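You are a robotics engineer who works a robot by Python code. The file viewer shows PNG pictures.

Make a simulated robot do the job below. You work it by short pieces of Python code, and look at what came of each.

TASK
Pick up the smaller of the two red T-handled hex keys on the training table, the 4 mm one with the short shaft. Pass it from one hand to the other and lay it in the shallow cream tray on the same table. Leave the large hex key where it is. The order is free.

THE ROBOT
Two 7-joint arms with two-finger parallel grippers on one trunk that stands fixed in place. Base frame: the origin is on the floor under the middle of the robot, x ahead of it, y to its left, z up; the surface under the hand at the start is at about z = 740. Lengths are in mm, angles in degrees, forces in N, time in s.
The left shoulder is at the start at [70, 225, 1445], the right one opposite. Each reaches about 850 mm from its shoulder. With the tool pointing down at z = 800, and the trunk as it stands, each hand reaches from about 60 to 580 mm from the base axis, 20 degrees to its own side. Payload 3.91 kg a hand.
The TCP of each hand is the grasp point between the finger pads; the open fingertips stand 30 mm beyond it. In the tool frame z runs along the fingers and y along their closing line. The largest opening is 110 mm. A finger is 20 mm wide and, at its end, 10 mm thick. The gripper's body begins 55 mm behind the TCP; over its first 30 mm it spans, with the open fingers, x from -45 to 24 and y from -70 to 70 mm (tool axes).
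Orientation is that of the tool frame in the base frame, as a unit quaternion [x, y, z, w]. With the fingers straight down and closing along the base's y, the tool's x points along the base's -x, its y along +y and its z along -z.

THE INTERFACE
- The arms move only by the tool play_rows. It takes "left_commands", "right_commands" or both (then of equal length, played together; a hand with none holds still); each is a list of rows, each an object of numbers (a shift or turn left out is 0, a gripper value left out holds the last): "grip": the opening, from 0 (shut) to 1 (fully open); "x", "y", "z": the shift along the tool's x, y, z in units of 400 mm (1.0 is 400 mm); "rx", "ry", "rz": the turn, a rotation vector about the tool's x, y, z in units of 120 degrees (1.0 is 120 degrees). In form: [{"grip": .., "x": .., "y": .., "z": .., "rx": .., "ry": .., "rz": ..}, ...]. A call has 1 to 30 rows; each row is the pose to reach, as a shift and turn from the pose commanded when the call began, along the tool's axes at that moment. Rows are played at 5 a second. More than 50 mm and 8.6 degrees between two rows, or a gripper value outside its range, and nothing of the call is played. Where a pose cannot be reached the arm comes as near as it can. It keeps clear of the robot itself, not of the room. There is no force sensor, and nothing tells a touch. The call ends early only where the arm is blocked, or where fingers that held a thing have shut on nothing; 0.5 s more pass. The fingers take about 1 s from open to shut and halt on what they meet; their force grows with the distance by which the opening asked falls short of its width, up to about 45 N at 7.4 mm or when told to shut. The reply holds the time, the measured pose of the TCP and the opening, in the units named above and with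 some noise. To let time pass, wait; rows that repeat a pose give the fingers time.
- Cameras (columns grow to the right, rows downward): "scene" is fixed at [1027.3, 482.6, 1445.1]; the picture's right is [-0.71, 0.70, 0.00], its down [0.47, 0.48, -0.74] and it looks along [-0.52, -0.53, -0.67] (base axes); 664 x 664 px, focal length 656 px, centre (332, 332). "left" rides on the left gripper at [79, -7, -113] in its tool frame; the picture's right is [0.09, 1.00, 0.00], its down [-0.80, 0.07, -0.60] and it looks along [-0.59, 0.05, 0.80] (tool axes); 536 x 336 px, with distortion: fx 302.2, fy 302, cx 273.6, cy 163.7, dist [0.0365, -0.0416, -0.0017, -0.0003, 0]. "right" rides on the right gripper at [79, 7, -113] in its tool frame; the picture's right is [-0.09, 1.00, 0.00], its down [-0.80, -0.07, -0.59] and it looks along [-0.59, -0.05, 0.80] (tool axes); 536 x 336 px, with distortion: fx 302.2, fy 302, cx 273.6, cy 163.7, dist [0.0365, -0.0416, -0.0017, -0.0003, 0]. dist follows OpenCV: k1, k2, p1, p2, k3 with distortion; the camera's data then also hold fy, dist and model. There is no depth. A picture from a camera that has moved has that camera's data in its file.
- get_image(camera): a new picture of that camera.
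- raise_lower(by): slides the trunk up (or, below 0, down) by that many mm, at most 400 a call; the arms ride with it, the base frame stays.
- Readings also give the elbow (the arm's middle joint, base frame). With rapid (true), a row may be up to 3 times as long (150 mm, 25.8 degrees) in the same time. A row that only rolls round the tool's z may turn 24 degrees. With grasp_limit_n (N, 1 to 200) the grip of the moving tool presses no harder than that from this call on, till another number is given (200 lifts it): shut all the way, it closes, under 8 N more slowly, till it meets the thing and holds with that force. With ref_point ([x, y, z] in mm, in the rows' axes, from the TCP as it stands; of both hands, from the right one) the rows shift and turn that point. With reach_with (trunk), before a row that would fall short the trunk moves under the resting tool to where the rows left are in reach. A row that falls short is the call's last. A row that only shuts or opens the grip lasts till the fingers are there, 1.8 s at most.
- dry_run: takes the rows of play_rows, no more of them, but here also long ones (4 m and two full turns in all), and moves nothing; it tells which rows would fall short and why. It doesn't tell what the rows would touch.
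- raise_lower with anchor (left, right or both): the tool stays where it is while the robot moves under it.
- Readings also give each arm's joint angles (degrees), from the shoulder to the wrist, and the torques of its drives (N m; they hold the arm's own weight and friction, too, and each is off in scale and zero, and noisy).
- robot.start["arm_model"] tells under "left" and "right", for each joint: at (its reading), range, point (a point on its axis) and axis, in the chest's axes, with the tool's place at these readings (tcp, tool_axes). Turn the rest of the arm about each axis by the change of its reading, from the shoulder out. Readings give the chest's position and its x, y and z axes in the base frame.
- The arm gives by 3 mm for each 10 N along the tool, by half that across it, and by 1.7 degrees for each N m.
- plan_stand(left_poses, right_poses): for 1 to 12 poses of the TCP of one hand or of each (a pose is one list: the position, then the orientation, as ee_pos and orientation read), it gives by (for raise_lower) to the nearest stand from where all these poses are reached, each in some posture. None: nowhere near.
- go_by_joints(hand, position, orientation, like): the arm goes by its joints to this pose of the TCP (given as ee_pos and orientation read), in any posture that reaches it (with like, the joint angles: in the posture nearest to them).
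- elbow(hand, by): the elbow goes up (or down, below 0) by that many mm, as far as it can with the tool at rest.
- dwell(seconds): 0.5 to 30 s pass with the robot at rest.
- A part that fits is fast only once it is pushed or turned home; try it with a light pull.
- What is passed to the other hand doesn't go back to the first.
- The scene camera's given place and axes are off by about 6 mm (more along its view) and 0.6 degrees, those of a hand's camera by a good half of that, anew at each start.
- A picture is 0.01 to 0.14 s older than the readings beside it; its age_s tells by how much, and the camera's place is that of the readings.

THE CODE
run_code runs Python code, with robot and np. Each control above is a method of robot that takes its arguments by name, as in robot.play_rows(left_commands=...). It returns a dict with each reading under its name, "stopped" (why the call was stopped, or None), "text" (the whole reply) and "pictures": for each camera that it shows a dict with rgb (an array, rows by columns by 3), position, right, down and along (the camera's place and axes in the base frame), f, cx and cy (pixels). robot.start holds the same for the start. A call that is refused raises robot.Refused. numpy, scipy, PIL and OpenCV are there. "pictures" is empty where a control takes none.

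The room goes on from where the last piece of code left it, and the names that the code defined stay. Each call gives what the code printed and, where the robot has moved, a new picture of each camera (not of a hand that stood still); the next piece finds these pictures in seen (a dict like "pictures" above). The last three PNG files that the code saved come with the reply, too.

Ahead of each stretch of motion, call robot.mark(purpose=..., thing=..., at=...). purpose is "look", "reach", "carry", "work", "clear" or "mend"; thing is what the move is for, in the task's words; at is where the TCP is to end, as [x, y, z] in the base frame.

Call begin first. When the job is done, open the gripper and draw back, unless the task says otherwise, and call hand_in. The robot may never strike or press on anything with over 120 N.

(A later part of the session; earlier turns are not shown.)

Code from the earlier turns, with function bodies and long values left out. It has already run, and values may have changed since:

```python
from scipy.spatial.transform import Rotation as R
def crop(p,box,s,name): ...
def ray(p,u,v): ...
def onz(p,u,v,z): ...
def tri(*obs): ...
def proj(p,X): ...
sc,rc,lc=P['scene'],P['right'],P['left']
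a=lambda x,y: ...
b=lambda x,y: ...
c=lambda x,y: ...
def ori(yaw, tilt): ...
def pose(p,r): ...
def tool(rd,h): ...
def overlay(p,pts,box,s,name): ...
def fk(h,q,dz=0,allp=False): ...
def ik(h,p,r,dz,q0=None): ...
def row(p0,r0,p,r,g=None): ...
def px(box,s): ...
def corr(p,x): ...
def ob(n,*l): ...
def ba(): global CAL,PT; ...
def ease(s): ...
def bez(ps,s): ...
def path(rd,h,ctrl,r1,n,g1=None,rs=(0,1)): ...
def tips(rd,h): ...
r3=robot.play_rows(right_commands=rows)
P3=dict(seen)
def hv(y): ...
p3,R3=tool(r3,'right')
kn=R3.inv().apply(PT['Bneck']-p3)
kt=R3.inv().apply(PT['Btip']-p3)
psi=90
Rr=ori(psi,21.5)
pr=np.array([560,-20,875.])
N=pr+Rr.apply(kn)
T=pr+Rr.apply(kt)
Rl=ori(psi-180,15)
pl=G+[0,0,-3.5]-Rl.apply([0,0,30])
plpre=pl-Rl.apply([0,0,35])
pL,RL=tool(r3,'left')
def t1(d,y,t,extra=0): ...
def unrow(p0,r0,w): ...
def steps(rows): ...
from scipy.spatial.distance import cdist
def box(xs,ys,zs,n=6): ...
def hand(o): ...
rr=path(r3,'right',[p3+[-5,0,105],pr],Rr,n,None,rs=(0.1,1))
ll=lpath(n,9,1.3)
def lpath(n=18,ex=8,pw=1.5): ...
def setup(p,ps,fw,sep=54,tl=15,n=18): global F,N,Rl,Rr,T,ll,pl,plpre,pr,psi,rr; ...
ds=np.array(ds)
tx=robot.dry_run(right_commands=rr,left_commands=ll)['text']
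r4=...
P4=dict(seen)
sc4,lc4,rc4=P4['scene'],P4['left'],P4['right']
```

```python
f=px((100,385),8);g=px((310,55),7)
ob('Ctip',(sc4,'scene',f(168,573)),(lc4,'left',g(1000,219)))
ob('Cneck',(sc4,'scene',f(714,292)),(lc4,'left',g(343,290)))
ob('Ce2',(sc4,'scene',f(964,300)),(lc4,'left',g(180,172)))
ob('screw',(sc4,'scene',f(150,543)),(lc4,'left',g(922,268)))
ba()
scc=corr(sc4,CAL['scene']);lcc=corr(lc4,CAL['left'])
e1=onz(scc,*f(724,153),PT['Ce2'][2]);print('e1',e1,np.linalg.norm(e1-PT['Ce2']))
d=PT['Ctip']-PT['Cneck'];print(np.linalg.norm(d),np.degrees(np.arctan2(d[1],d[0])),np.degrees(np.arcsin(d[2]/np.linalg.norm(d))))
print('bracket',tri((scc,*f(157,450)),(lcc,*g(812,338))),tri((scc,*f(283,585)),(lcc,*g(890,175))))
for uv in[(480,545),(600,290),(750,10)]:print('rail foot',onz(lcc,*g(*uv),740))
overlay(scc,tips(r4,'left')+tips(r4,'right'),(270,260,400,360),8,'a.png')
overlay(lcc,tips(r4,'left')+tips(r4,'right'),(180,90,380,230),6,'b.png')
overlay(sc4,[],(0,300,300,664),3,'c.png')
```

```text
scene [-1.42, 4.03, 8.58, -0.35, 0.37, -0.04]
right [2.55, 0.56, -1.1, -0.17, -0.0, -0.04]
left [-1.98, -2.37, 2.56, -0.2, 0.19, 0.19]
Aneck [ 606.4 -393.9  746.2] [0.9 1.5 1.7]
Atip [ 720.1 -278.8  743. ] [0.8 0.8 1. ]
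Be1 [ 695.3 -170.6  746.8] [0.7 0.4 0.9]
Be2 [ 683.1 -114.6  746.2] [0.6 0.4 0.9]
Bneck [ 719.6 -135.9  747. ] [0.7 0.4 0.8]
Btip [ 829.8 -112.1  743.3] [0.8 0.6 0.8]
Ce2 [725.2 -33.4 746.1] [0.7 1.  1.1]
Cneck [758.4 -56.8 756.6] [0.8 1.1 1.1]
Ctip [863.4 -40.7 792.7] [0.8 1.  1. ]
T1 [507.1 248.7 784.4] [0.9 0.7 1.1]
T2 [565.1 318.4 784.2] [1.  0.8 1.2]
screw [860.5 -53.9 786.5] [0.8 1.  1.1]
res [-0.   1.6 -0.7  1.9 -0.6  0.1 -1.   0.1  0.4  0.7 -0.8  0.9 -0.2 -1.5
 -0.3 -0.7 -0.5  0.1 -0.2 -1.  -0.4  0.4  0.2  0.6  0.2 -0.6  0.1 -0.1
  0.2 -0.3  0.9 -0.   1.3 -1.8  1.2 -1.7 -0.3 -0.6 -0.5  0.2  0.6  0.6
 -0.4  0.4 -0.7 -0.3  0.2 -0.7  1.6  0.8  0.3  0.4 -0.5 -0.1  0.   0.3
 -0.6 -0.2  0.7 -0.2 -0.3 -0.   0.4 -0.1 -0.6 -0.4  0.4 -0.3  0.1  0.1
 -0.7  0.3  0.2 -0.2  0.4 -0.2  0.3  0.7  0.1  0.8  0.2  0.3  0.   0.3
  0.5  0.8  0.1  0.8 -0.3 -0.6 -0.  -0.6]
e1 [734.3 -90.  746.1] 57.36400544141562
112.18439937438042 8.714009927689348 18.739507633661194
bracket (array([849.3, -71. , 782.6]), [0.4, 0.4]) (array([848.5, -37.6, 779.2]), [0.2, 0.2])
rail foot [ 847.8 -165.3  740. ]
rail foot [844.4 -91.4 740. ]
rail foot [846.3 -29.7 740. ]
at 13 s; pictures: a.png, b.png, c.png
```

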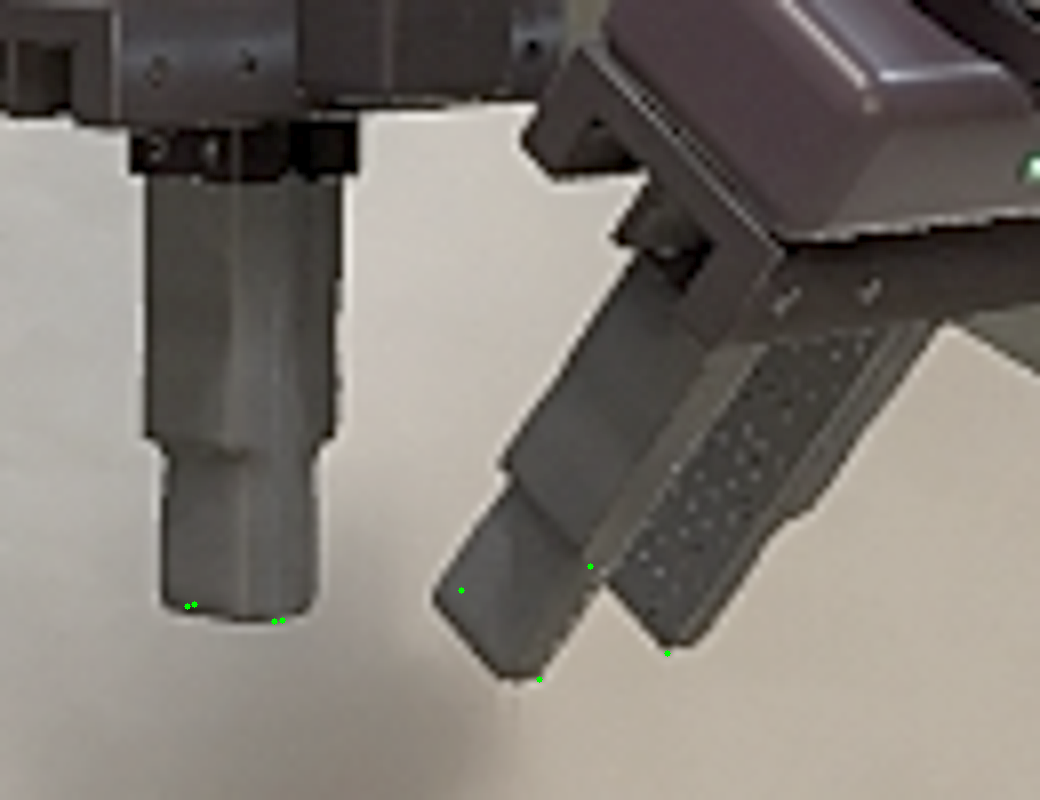

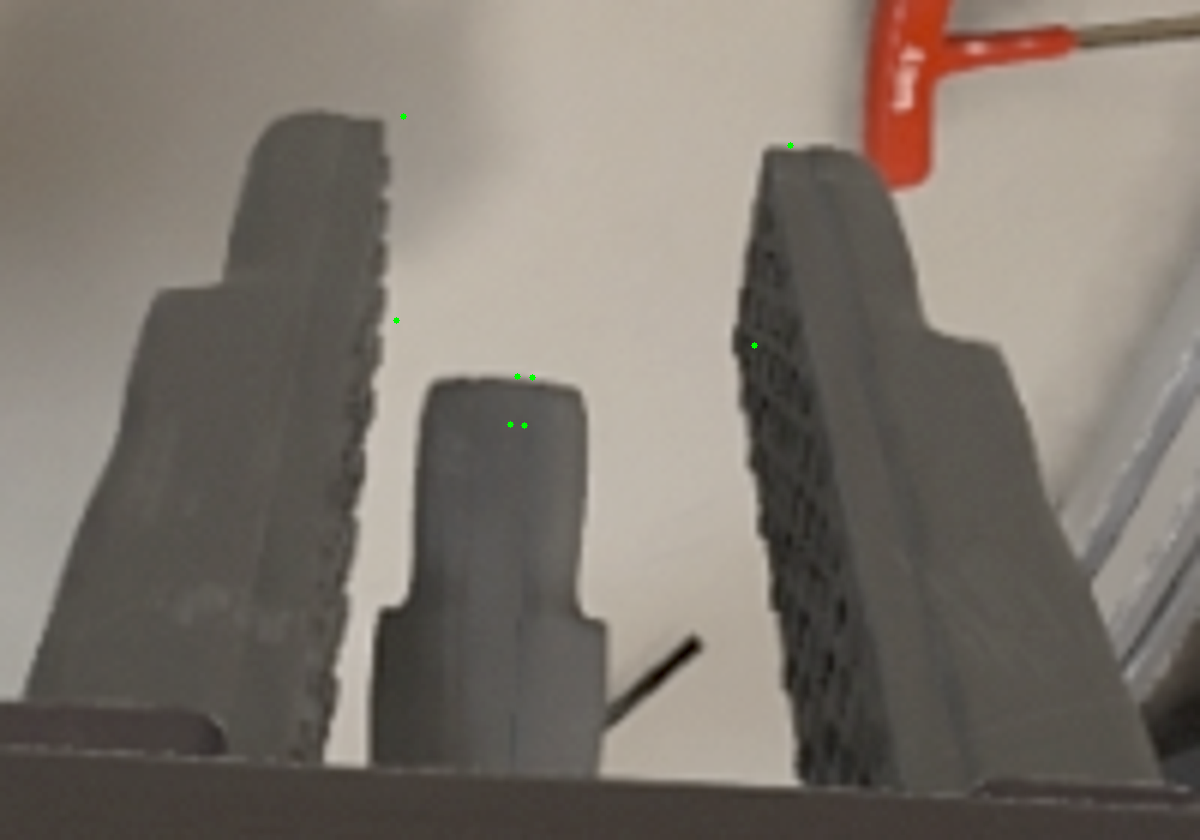

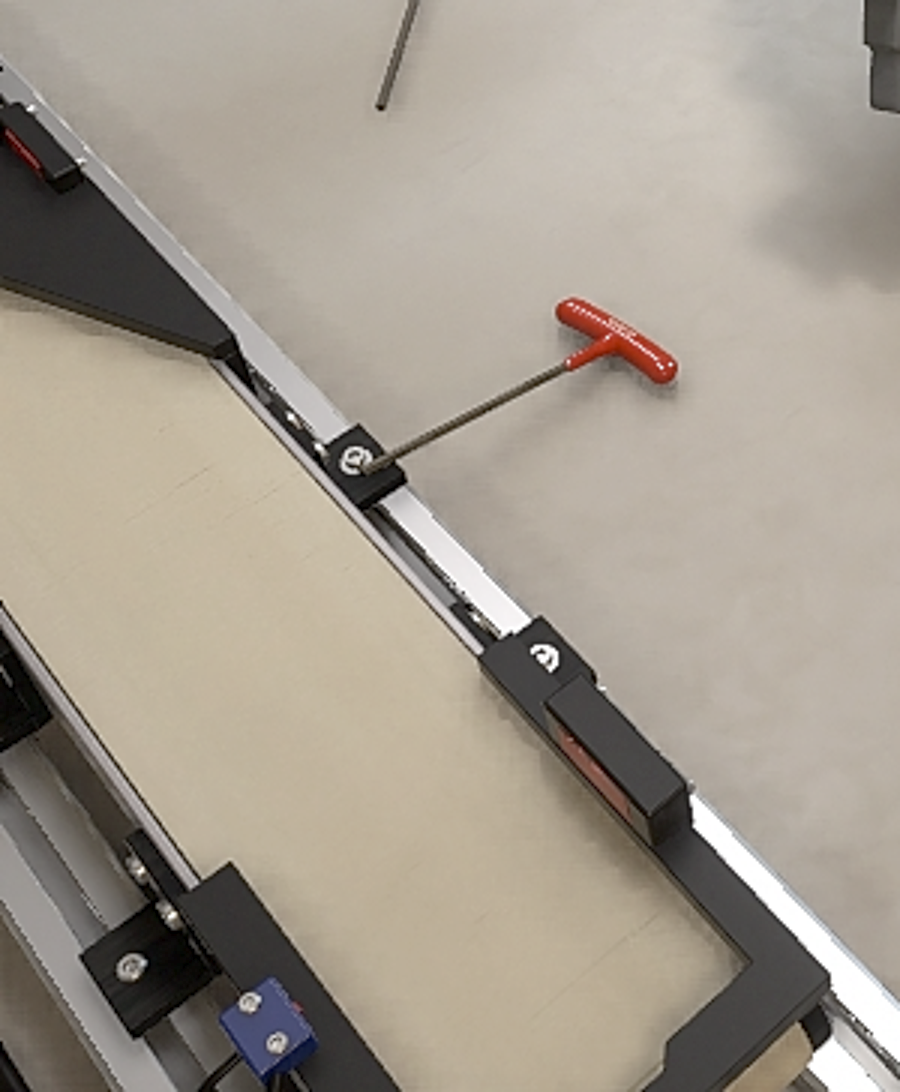

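```python
p4,R4=tool(r4,'right');pL,RL=tool(r4,'left')
e=(PT['Ctip']-PT['Cneck']);e/=np.linalg.norm(e)
rg=ori(8.7,27)
tipc=PT['Cneck']-9*e+rg.apply([0,0,9.0]);pg=tipc-rg.apply([0,0,30]);pre=pg-rg.apply([0,0,40])
print(tipc,'corner',tipc+rg.apply([10,0,0]),pg,pre,ik('right',pg,rg,-300))
Z=np.array([0,0,100.])
kn=rg.inv().apply(PT['Cneck']-pg);kt=rg.inv().apply(PT['Ctip']-pg);print(kn,kt)
def meet(p,ps,fw,sep,tl,rel=8.3,dep=13):
    F=R.from_rotvec(-np.radians(fw)*hv(ps));Rr=F*ori(ps,rel+3);pr=np.array(p,float)
    N=pr+Rr.apply(kn);T=pr+Rr.apply(kt);e=(T-N)/np.linalg.norm(T-N)
    Rl=F*ori(ps-180,tl-3);pl=N+sep*e-Rl.apply([0,0,30-dep]);return pr,Rr,pl,Rl,pl-Rl.apply([0,0,38])
print('left up',robot.dry_run(left_commands=[row(pL,RL,pL+Z,RL)])['text'][:130])
for p,fw,sep,tl in [([595,-25,850],25,62,15),([595,-25,850],30,62,15),([595,-25,850],30,55,15),([595,-25,850],30,50,20),([595,-25,850],30,40,25),([595,-25,850],30,50,25)]:
    pr,Rr,pl,Rl,plpre=meet(p,90,fw,sep,tl)
    A=[(pre,rg),(pg,rg),(pg+[-10,0,40],rg),(pr,Rr),(pr,Rr),(pr+Rr.apply([10,0,-35]),Rr)]+[(pr+[-30,-110,50],Rr)]*3
    B=[(pL,RL)]*3+[(plpre,Rl)]+[(pl,Rl)]*3+[(np.array([585,240,z]),ori(-40,tl-5)) for z in(840,775)]
    print(p,fw,sep,tl,plpre,robot.dry_run(right_commands=[row(p4,R4,x+Z,r) for x,r in A],left_commands=[row(pL,RL,x+Z,r) for x,r in B])['text'][:330])
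```

```text
[754.  -57.5 745.7] corner [745.2 -58.8 741.2] [740.5 -59.6 772.4] [722.6 -62.3 808.1] (array([ 50.6,  -8.6, -15.1,  37.5,  -4.8, -61.5,  13.6]), 0.0)
[-8.9  0.  22.3] [-119.9    0.    38.4]
left up every row is in reach
[595, -25, 850] 25 62 15 [579.4  61.5 883.5] every row is in reach
[595, -25, 850] 30 62 15 [576.5  61.5 882. ] every row is in reach
[595, -25, 850] 30 55 15 [576.7  54.5 881.7] every row is in reach
[595, -25, 850] 30 50 20 [577.4  54.1 880.4] every row is in reach
[595, -25, 850] 30 40 25 [578.5  48.6 878.6] every row is in reach
[595, -25, 850] 30 50 25 [578.2  58.6 879. ] every row is in reach
at 13 s; pictures: scene
```

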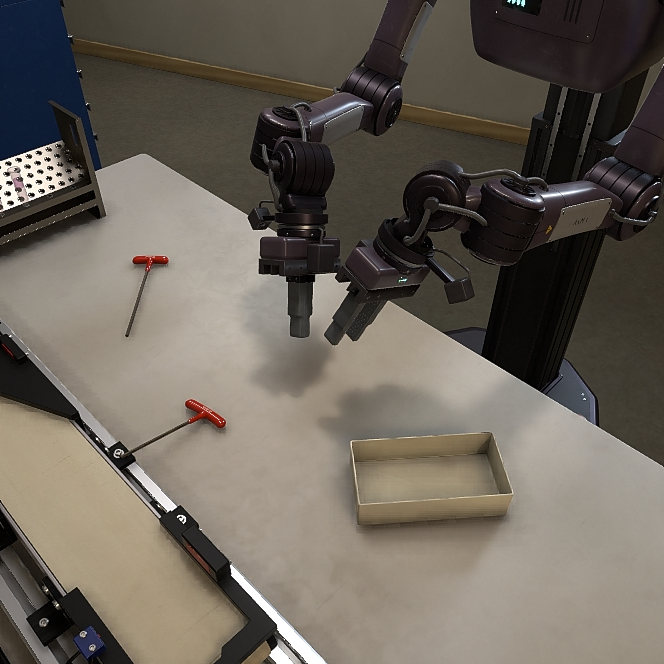

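```python
rr=path(r4,'right',[p4+[50,-45,30],pre+Z],rg,14,0.28)
H=pL+RL.apply(hand(30))
dd=np.array([cdist((lambda p,r:p+r.apply(hand(30)))(*unrow(p4,R4,w)),H).min() for w in rr]);print(dd,steps(rr))
tx=robot.dry_run(right_commands=rr)['text'];print(tx)
if 'every' in tx and dd.min()>25:
    robot.mark(purpose='mend',thing='small red T-handled hex key that slipped',at=pre.tolist())
    r5=robot.play_rows(right_commands=rr);print(r5['stopped'],r5['right_ee_pos'])
    if r5['stopped'] is None and r5['right_ee_pos'][2]>900:
        r6=robot.raise_lower(by=-100,anchor='left');print(r6['text'])
```

```text
[41.7 40.6 37.8 35.2 32.7 30.5 29.1 28.5 29.5 39.8 45.5 47.1 47.3 50.2] (np.float64(14.037291252321111), np.float64(7.860343521365864))
every row is in reach
None [723.2, -61.3, 907.5]
clock: 17.5
left_ee_pos: [575.8, 65.0, 898.6]
left_orientation: [0.703, 0.665, 0.061, 0.243]
left_opening: 30.5
left_joint angles: [20.9, -8.7, 0.5, 91.2, -64.9, -83.0, -26.3]
left_joint torques: [12.26, -2.74, -2.53, 6.94, 0.36, 0.48, -0.01]
left_elbow: [194.5, 180.8, 956.0]
left hand out of reach, approached as far as the arm can: row 1
right_ee_pos: [721.8, -60.2, 889.8]
right_orientation: [-0.076, 0.969, 0.015, 0.233]
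right_opening: 31.5
right_joint angles: [44.4, -6.5, -16.2, 54.5, -7.5, -71.7, 16.4]
right_joint torques: [20.21, -2.71, 1.25, 8.61, 0.3, 0.52, -0.02]
right_elbow: [290.5, -185.1, 1029.1]
trunk travel left (down, up): [-721.0, 219.0]
chest position: [4.3, 1.4, 1227.2]
chest axes: [[1.0, 0.0, -0.0044], [0.0, 1.0, -0.0002], [0.0044, 0.0002, 1.0]]
at 17 s; pictures: scene, right
```

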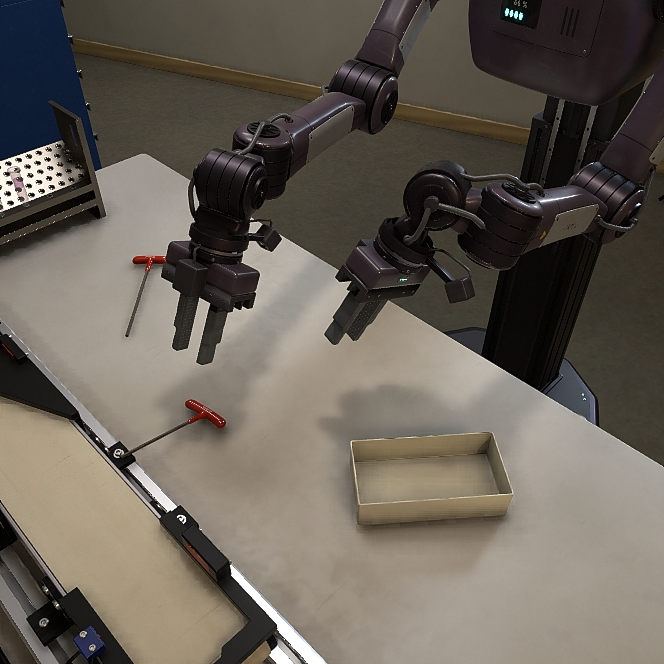

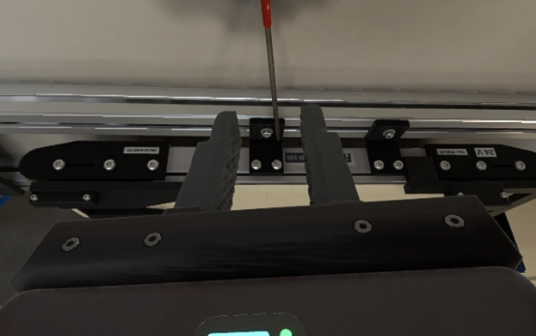

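```python
P6=dict(seen)
pL,RL=tool(r6,'left');H=pL+RL.apply(hand(30));print(H[:,2].min()-81)
robot.mark(purpose='mend',thing='small red T-handled hex key that slipped',at=pre.tolist())
r7=robot.raise_lower(by=-81);print(r7['text'])
```

```text
776.722449469778
clock: 19.0
left_ee_pos: [574.5, 63.6, 818.5]
left_orientation: [0.704, 0.665, 0.062, 0.242]
left_opening: 30.5
left_joint angles: [21.0, -9.1, 0.9, 91.2, -65.6, -83.3, -25.9]
left_joint torques: [12.58, -2.92, -2.41, 6.88, 0.36, 0.47, 0.01]
left_elbow: [195.5, 179.4, 874.9]
right_ee_pos: [721.9, -62.0, 807.6]
right_orientation: [-0.075, 0.969, 0.016, 0.233]
right_opening: 31.5
right_joint angles: [44.5, -6.5, -16.1, 54.4, -7.7, -71.8, 16.6]
right_joint torques: [20.57, -3.11, 1.04, 8.55, 0.33, 0.52, 0.01]
right_elbow: [291.2, -184.3, 944.4]
trunk travel left (down, up): [-640.0, 300.0]
chest position: [4.8, 1.0, 1145.9]
chest axes: [[1.0, 0.0, -0.0043], [0.0, 1.0, 0.0], [0.0043, 0.0, 1.0]]
at 19 s; pictures: scene, right, left
```

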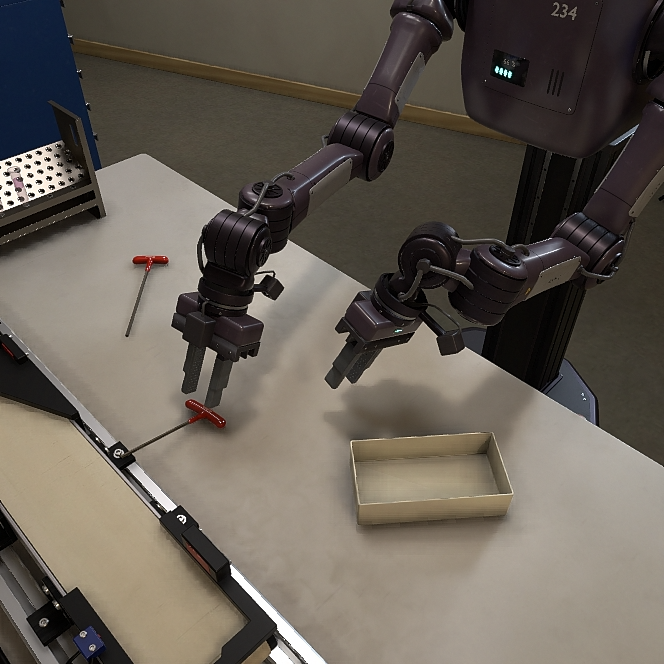

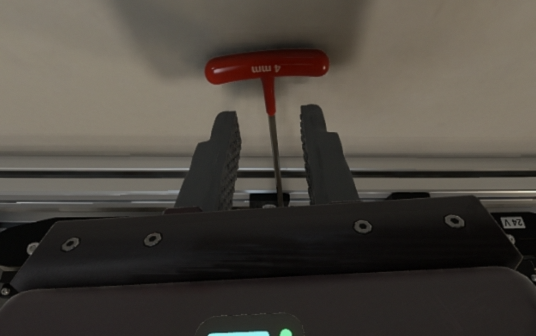

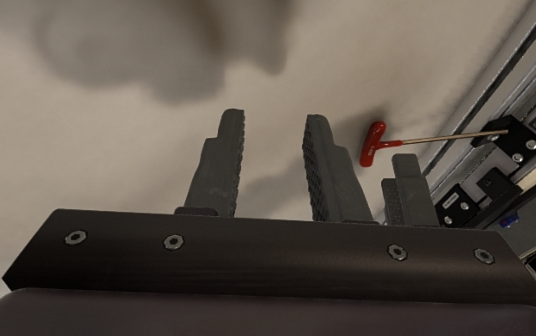

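```python
P7=dict(seen);rc7,lc7,sc7=P7['right'],P7['left'],P7['scene']
K=[PT['Cneck'],PT['Ctip'],PT['Ce2'],e1]
overlay(corr(rc7,CAL['right']),tips(r7,'right')+K,(190,40,350,210),7,'a.png')
overlay(corr(lc7,CAL['left']),tips(r7,'right')+K,(345,105,520,205),7,'b.png')
overlay(corr(sc7,CAL['scene']),tips(r7,'right')+K,(105,365,245,470),8,'c.png')
```

```text
at 19 s; pictures: a.png, b.png, c.png
```

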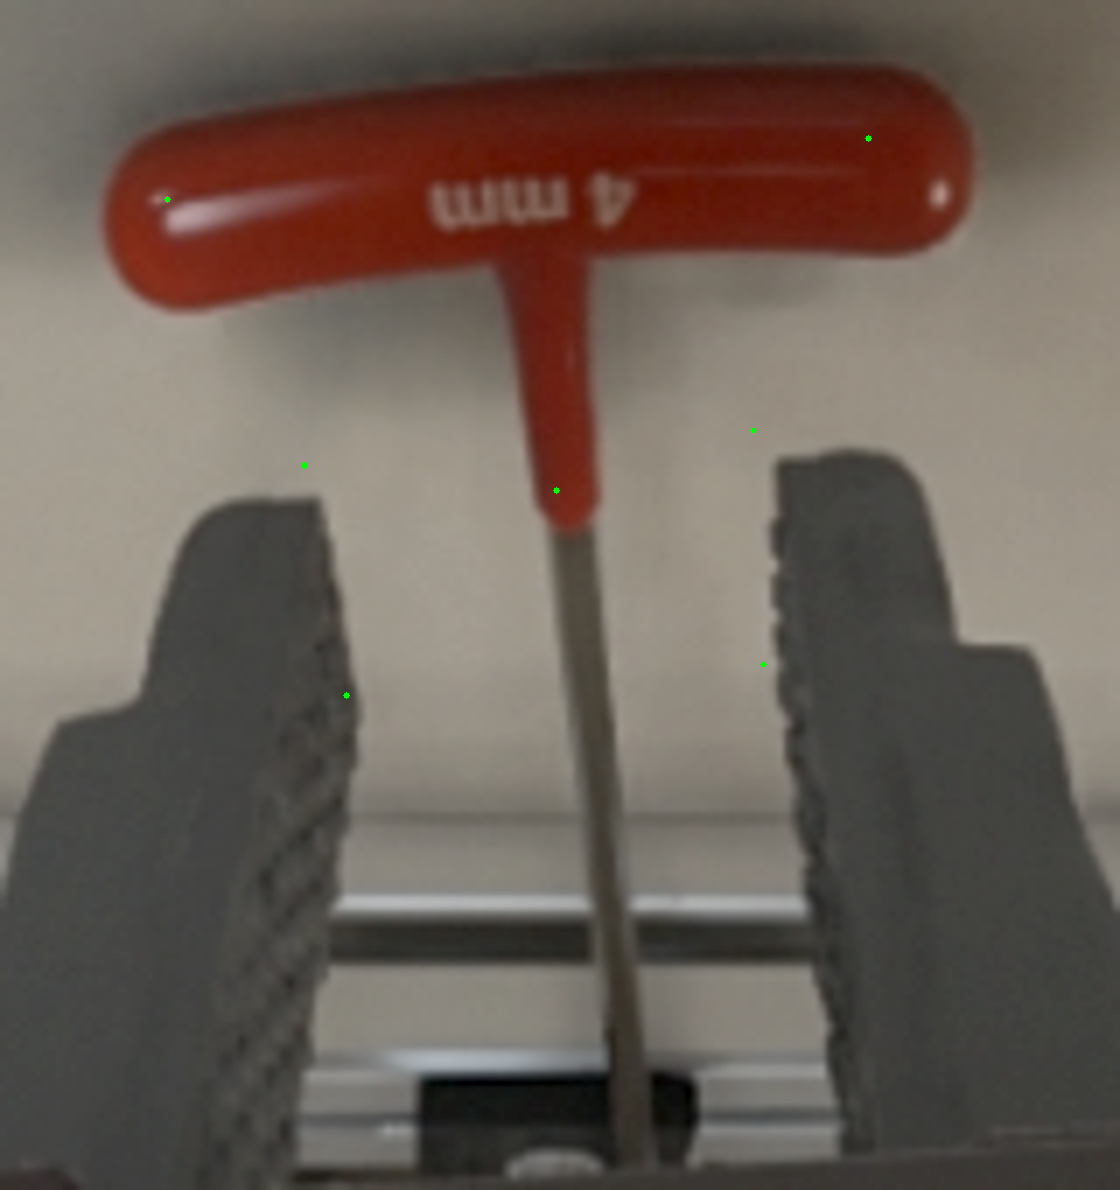

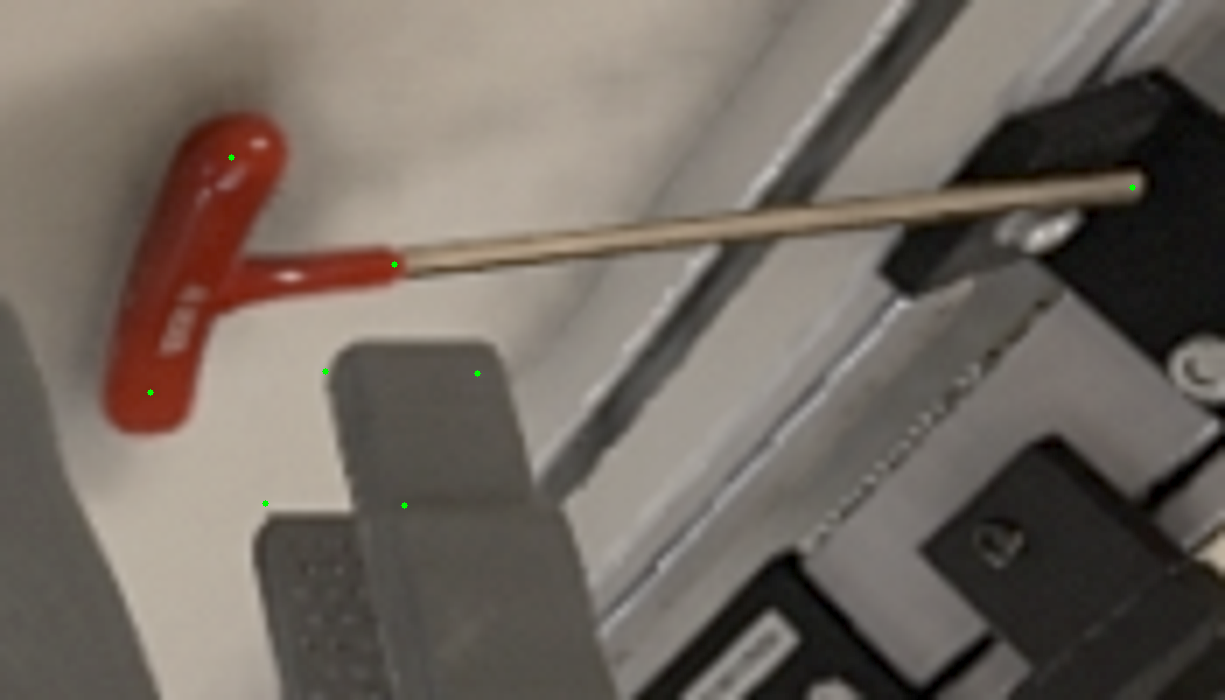

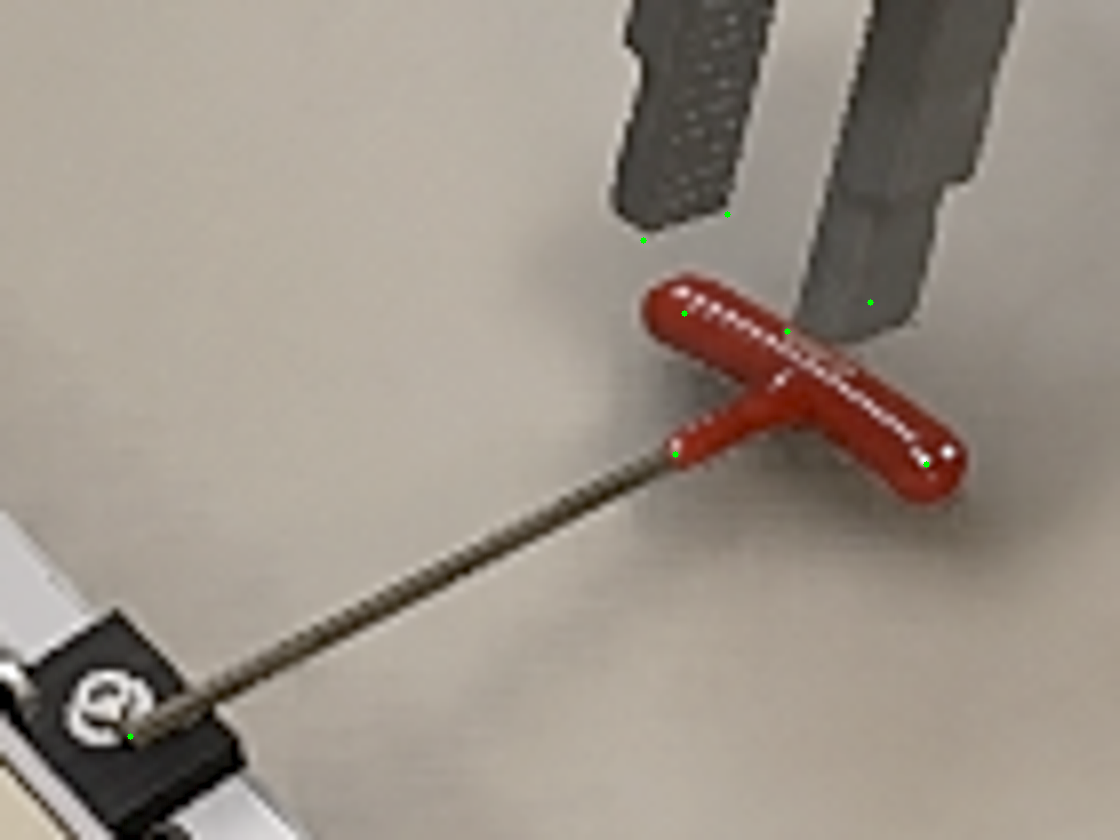

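```python
tipc=PT['Cneck']+[0.5,0,0]-8.5*e+rg.apply([0,0,10.0]);pg=tipc-rg.apply([0,0,30]);print(pg,tipc+rg.apply([10,0,0]))
rows=path(r7,'right',[pg],rg,6,0.2);rows.append(dict(rows[-1],grip=0.0))
tx=robot.dry_run(right_commands=rows)['text'];print(tx)
if 'every' in tx:
    robot.mark(purpose='mend',thing='small red T-handled hex key that slipped',at=pg.tolist())
    r8=robot.play_rows(right_commands=rows,grasp_limit_n=20);print(r8['text'])
    P8={k:robot.get_image(camera=k)['pictures'][k] for k in('left','right')}
    overlay(corr(P8['right'],CAL['right']),K,(180,55,350,215),6,'a.png')
    overlay(corr(P8['left'],CAL['left']),tips(r8,'right')+K,(345,95,520,195),7,'b.png')
```

```text
[741.9 -59.4 771.7] [746.6 -58.7 740.4]
every row is in reach
clock: 22.8
left_ee_pos: [573.3, 63.7, 818.0]
left_orientation: [0.704, 0.665, 0.06, 0.241]
left_opening: 30.5
left_joint angles: [21.0, -8.9, 0.8, 91.1, -65.5, -83.2, -25.9]
left_joint torques: [12.35, -3.36, -2.16, 7.32, 0.27, 0.38, 0.01]
left_elbow: [194.7, 180.6, 875.4]
right_ee_pos: [743.2, -60.0, 773.7]
right_orientation: [-0.074, 0.97, 0.019, 0.233]
right_opening: 5.8
right_joint angles: [50.1, -7.9, -15.7, 39.3, -6.7, -62.2, 15.7]
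right_joint torques: [20.85, -2.89, 1.13, 8.58, 0.21, 0.41, -0.01]
right_elbow: [308.4, -177.5, 968.2]
right joints allow a turn about the tool's z of: [60.0, -260.0]
trunk travel left (down, up): [-640.0, 300.0]
chest position: [5.1, 1.1, 1145.9]
chest axes: [[1.0, -0.0001, -0.0047], [0.0001, 1.0, -0.0001], [0.0047, 0.0001, 1.0]]
at 23 s; pictures: scene, right, a.png, b.png
```

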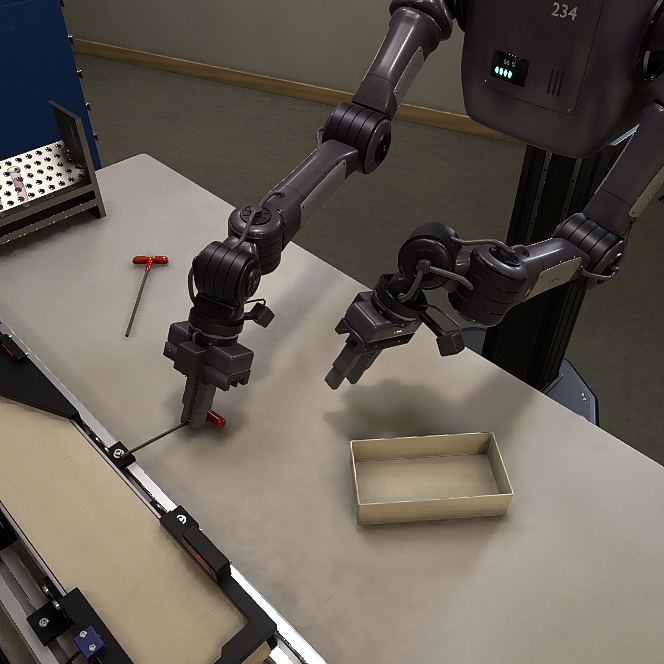

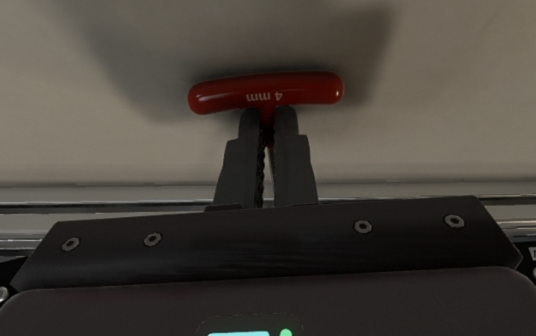

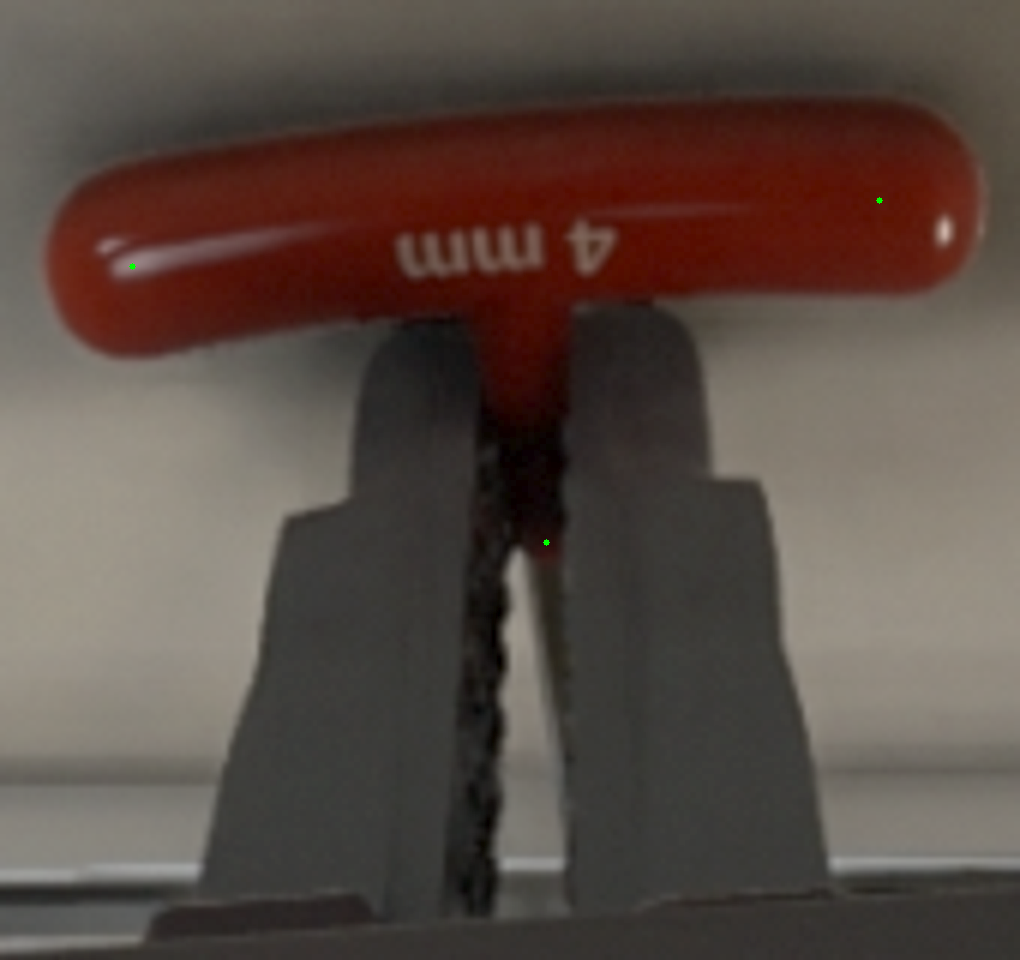

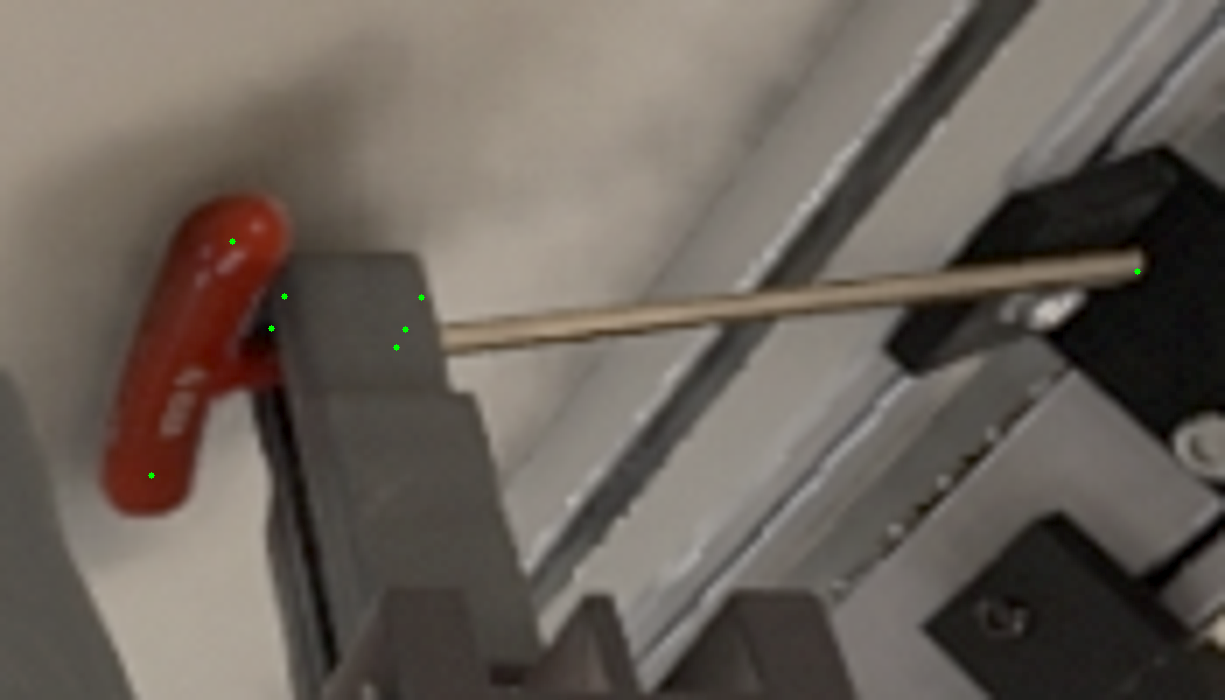

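```python
p8,R8=tool(r8,'right');pL,RL=tool(r8,'left')
tg=p8+[-65,-8,32]
rr=path(r8,'right',[p8+[-8,-1,30],tg],R8,8)
H=pL+RL.apply(hand(30))
dd=np.array([cdist((lambda p,r:p+r.apply(hand(6)))(*unrow(p8,R8,w)),H).min() for w in rr]);print(dd,steps(rr))
tx=robot.dry_run(right_commands=rr)['text'];print(tx)
if 'every' in tx and dd.min()>25:
    robot.mark(purpose='carry',thing='small red T-handled hex key, to the other hand',at=tg.tolist())
    r9=robot.play_rows(right_commands=rr);print(r9['text'])
    P9={k:robot.get_image(camera=k)['pictures'][k] for k in('left','right')}
    overlay(P9['right'],[],(180,55,350,215),6,'a.png')
    overlay(P9['left'],[],(200,60,536,260),3,'b.png')
```

```text
[75.  69.7 62.8 55.2 48.6 44.9 43.  42.3] (np.float64(13.431188236946983), np.float64(2.4848083448933725e-17))
every row is in reach
clock: 24.9
left_ee_pos: [573.4, 63.7, 817.9]
left_orientation: [0.704, 0.665, 0.06, 0.241]
left_opening: 30.5
left_joint angles: [21.1, -8.9, 0.8, 91.1, -65.5, -83.1, -25.9]
left_joint torques: [12.7, -2.7, -2.21, 7.12, 0.3, 0.41, 0.0]
left_elbow: [194.7, 180.6, 875.4]
right_ee_pos: [675.1, -68.2, 805.0]
right_orientation: [-0.074, 0.97, 0.019, 0.233]
right_opening: 5.8
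right_joint angles: [33.8, -4.3, -16.8, 70.8, -8.2, -77.3, 17.4]
right_joint torques: [18.65, -3.38, 1.56, 8.61, 0.19, 0.47, -0.03]
right_elbow: [251.9, -195.7, 909.2]
right joints allow a turn about the tool's z of: [70.0, -330.0]
trunk travel left (down, up): [-640.0, 300.0]
chest position: [4.9, 1.1, 1145.9]
chest axes: [[1.0, 0.0, -0.0045], [0.0, 1.0, -0.0001], [0.0045, 0.0001, 1.0]]
at 25 s; pictures: scene, right, a.png, b.png
```

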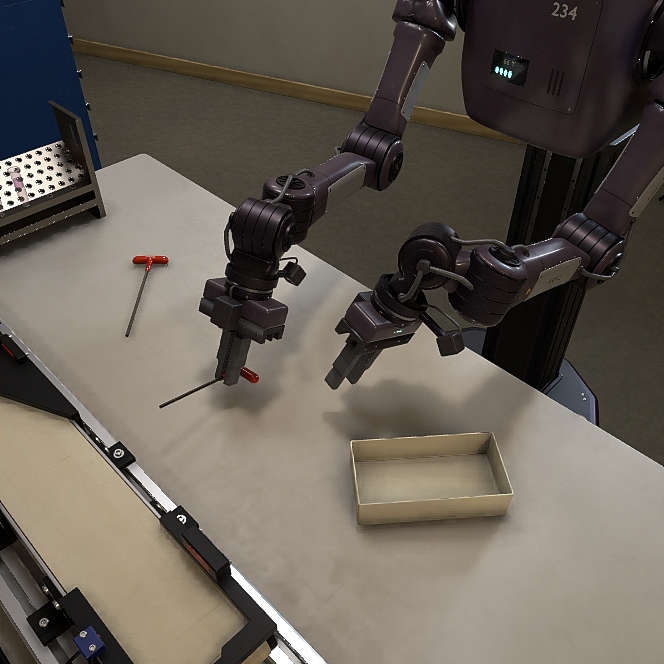

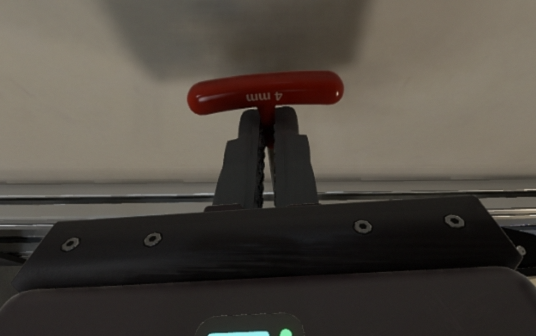

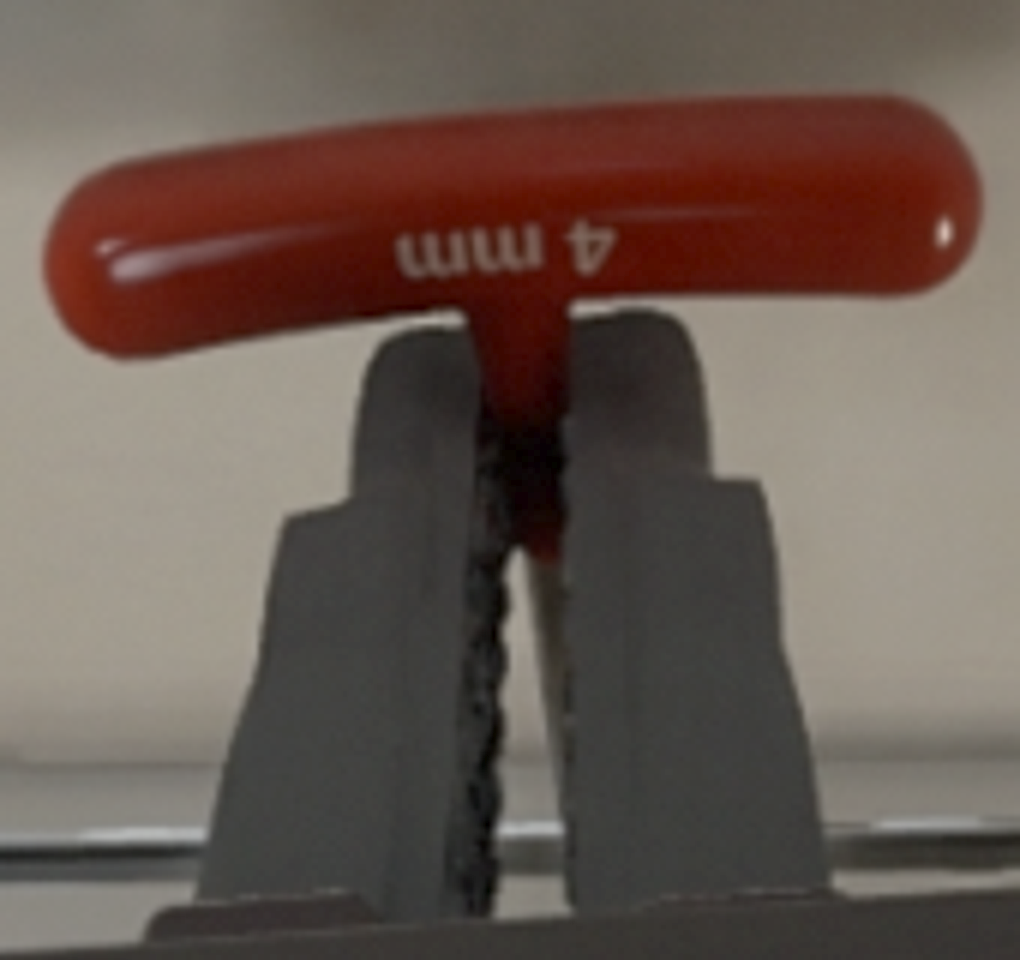

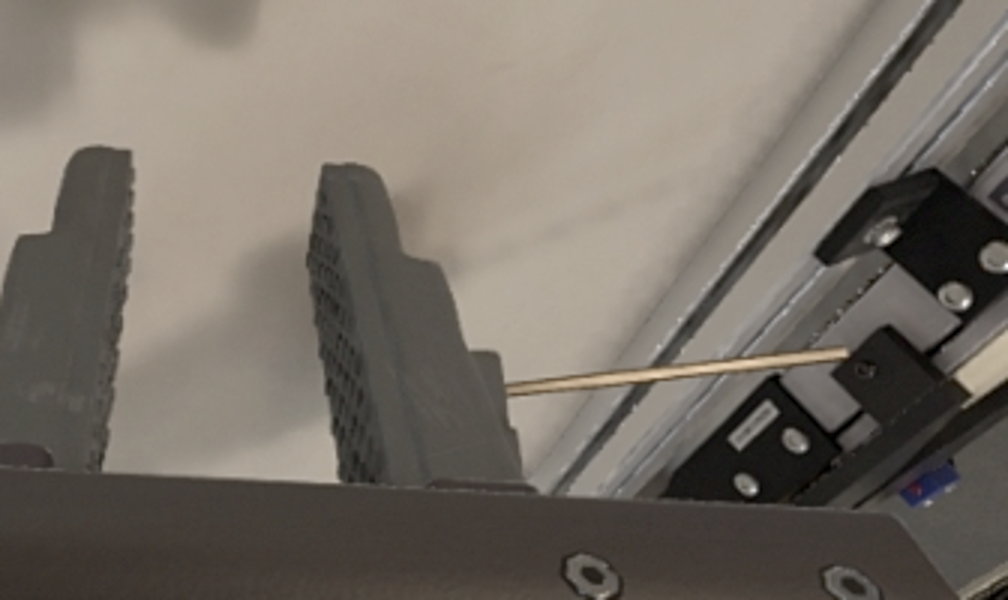

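```python
p9,R9=tool(r9,'right');pL,RL=tool(r9,'left')
kn=R8.inv().apply(PT['Cneck']-p8);kt=R8.inv().apply(PT['Ctip']-p8);print(kn,kt);kn[1]=kt[1]=0
Tn=tri((corr(seen['scene'],CAL['scene']),160,406.5),(corr(P9['left'],CAL['left']),*px((200,60),3)(848,353)));print(Tn,R9.inv().apply(Tn[0]-p9))
scc=corr(sc,CAL['scene'])
TC=np.array([onz(scc,*c(*q),783.5) for q in [(107,158),(812,113),(915,418),(148,473)]]);print(TC)
RIM=np.vstack([np.linspace(TC[i],TC[(i+1)%4],30) for i in range(4)])
def plan(p,fw,n=15,show=False):
    global pr,Rr,pl,Rl,plpre,rr,ll,ds
    pr,Rr,pl,Rl,plpre=meet(p,90,fw,65,20)
    rr=path(r9,'right',[(p9+pr)/2+[-10,-12,0],pr],Rr,n);ll=path(r9,'left',[plpre],Rl,n)
    ds=[]
    for w,v in zip(rr+rr[-1:],ll+[row(pL,RL,pl,Rl)]):
        p_,r=unrow(p9,R9,w);q,s=unrow(pL,RL,v);H=q+s.apply(hand(31));K_=p_+r.apply(np.linspace(kn,kt,20))
        ds.append((cdist(K_,H).min(),cdist(p_+r.apply(hand(6)),H).min(),cdist(K_,RIM).min()))
    ds=np.array(ds)
    A=[(pr,Rr),(pr+Rr.apply([10,0,-35]),Rr)]+[(pr+[-30,-110,60],Rr)]*3
    B=[(pl,Rl)]*3+[(np.array([585,240,z]),ori(-40,14)) for z in(840,775)]
    print(p,fw,plpre,ds[:-1].min(0),ds[-1,1],steps(rr),robot.dry_run(right_commands=rr+[row(p9,R9,*x) for x in A],left_commands=ll+[row(pL,RL,*x) for x in B])['text'][:330])
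for p,fw in [([600,-30,825],25),([600,-30,825],30),([600,-30,825],35),([610,-30,825],35),([610,-45,825],35),([610,-30,825],40),([610,-30,845],35)]: plan(p,fw)
```

```text
[-6.   0.8 22.2] [-117.     0.8   38.4]
(array([796.6, -47.2, 824. ]), [0.5, 0.5]) [-118.4    2.3   39.1]
[[643.8 133.1 783.5]
 [506.1 248.8 783.5]
 [564.5 318.4 783.5]
 [702.6 202.7 783.5]]
[600, -30, 825] 25 [585.   61.2 857.1] [21.4 25.1 59.7] 19.94140729827786 (np.float64(7.65843964305203), np.float64(7.260937362340418)) every row is in reach
[600, -30, 825] 30 [582.3  61.2 855.6] [22.2 24.1 60. ] 19.941407298277905 (np.float64(7.65843964305203), np.float64(7.323108477647818)) every row is in reach
[600, -30, 825] 35 [579.7  61.2 854. ] [23.1 22.8 60.4] 19.94140729827783 (np.float64(7.65843964305203), np.float64(7.406433515664328)) every row is in reach
[610, -30, 825] 35 [589.7  61.2 854. ] [23.1 22.8 56.3] 19.941407298277824 (np.float64(6.891174366576874), np.float64(7.406433515664328)) every row is in reach
[610, -45, 825] 35 [589.7  46.2 854. ] [23.1 22.8 68. ] 19.941407298277845 (np.float64(6.439052074335413), np.float64(7.406433515664328)) every row is in reach
[610, -30, 825] 40 [587.3  61.2 852.1] [23.7 21.1 56.3] 19.941407298277866 (np.float64(6.891174366576874), np.float64(7.510185457992575)) every row is in reach
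[610, -30, 845] 35 [589.7  61.2 874. ] [23.1 22.8 68.9] 19.94140729827783 (np.float64(7.537555602886875), np.float64(7.406433515664328)) every row is in reach
at 25 s; pictures: scene
```

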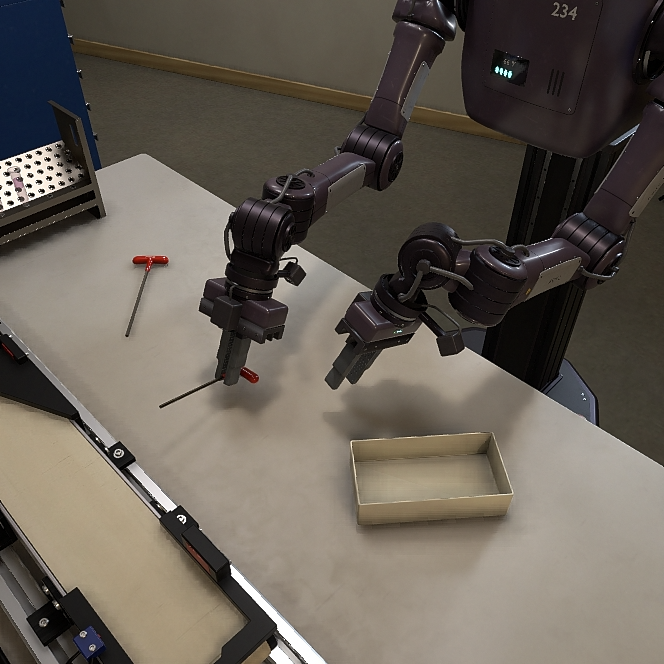

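```python
plan([605,-30,825],33)
robot.mark(purpose='carry',thing='small red T-handled hex key, to the other hand',at=pr.tolist())
r10=robot.play_rows(right_commands=rr,left_commands=ll);print(r10['text'])
P10={k:robot.get_image(camera=k)['pictures'][k] for k in('left','scene')}
p10,R10=tool(r10,'right');pL,RL=tool(r10,'left')
K=[p10+R10.apply(kn),p10+R10.apply(kt)];print([RL.inv().apply(k-pL) for k in K])
overlay(corr(P10['left'],CAL['left']),tips(r10,'left')+K,(180,10,380,220),5,'a.png')
overlay(corr(P10['scene'],CAL['scene']),tips(r10,'left')+K,(240,270,400,430),6,'b.png')
```

```text
[605, -30, 825] 33 [585.7  61.2 854.7] [22.7 23.3 58.2] 19.941407298277856 (np.float64(7.2718918685576455), np.float64(7.370608222642896)) every row is in reach
clock: 28.4
left_ee_pos: [586.3, 62.1, 854.8]
left_orientation: [0.701, 0.639, 0.099, 0.301]
left_opening: 30.5
left_joint angles: [21.2, -4.6, -3.0, 96.3, -62.8, -76.3, -26.0]
left_joint torques: [12.09, -2.12, -1.39, 7.07, 0.52, 0.5, -0.01]
left_elbow: [198.6, 197.6, 873.2]
right_ee_pos: [604.6, -27.7, 824.3]
right_orientation: [0.693, -0.656, 0.134, -0.267]
right_opening: 5.8
right_joint angles: [28.4, 6.2, -24.4, 88.6, -46.9, -71.0, -18.9]
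right_joint torques: [15.99, -2.49, 3.8, 7.83, 0.67, 0.33, -0.06]
right_elbow: [229.5, -249.3, 887.3]
left joints allow a turn about the tool's z of: [240.0, -20.0]
right joints allow a turn about the tool's z of: [110.0, -250.0]
trunk travel left (down, up): [-640.0, 300.0]
chest position: [4.6, 1.1, 1145.9]
chest axes: [[1.0, 0.0, -0.0042], [0.0, 1.0, -0.0001], [0.0042, 0.0001, 1.0]]
[array([-59.4,  -1.3,  77.2]), array([45.9, -1.1, 38.6])]
at 28 s; pictures: scene, right, left, a.png, b.png
```

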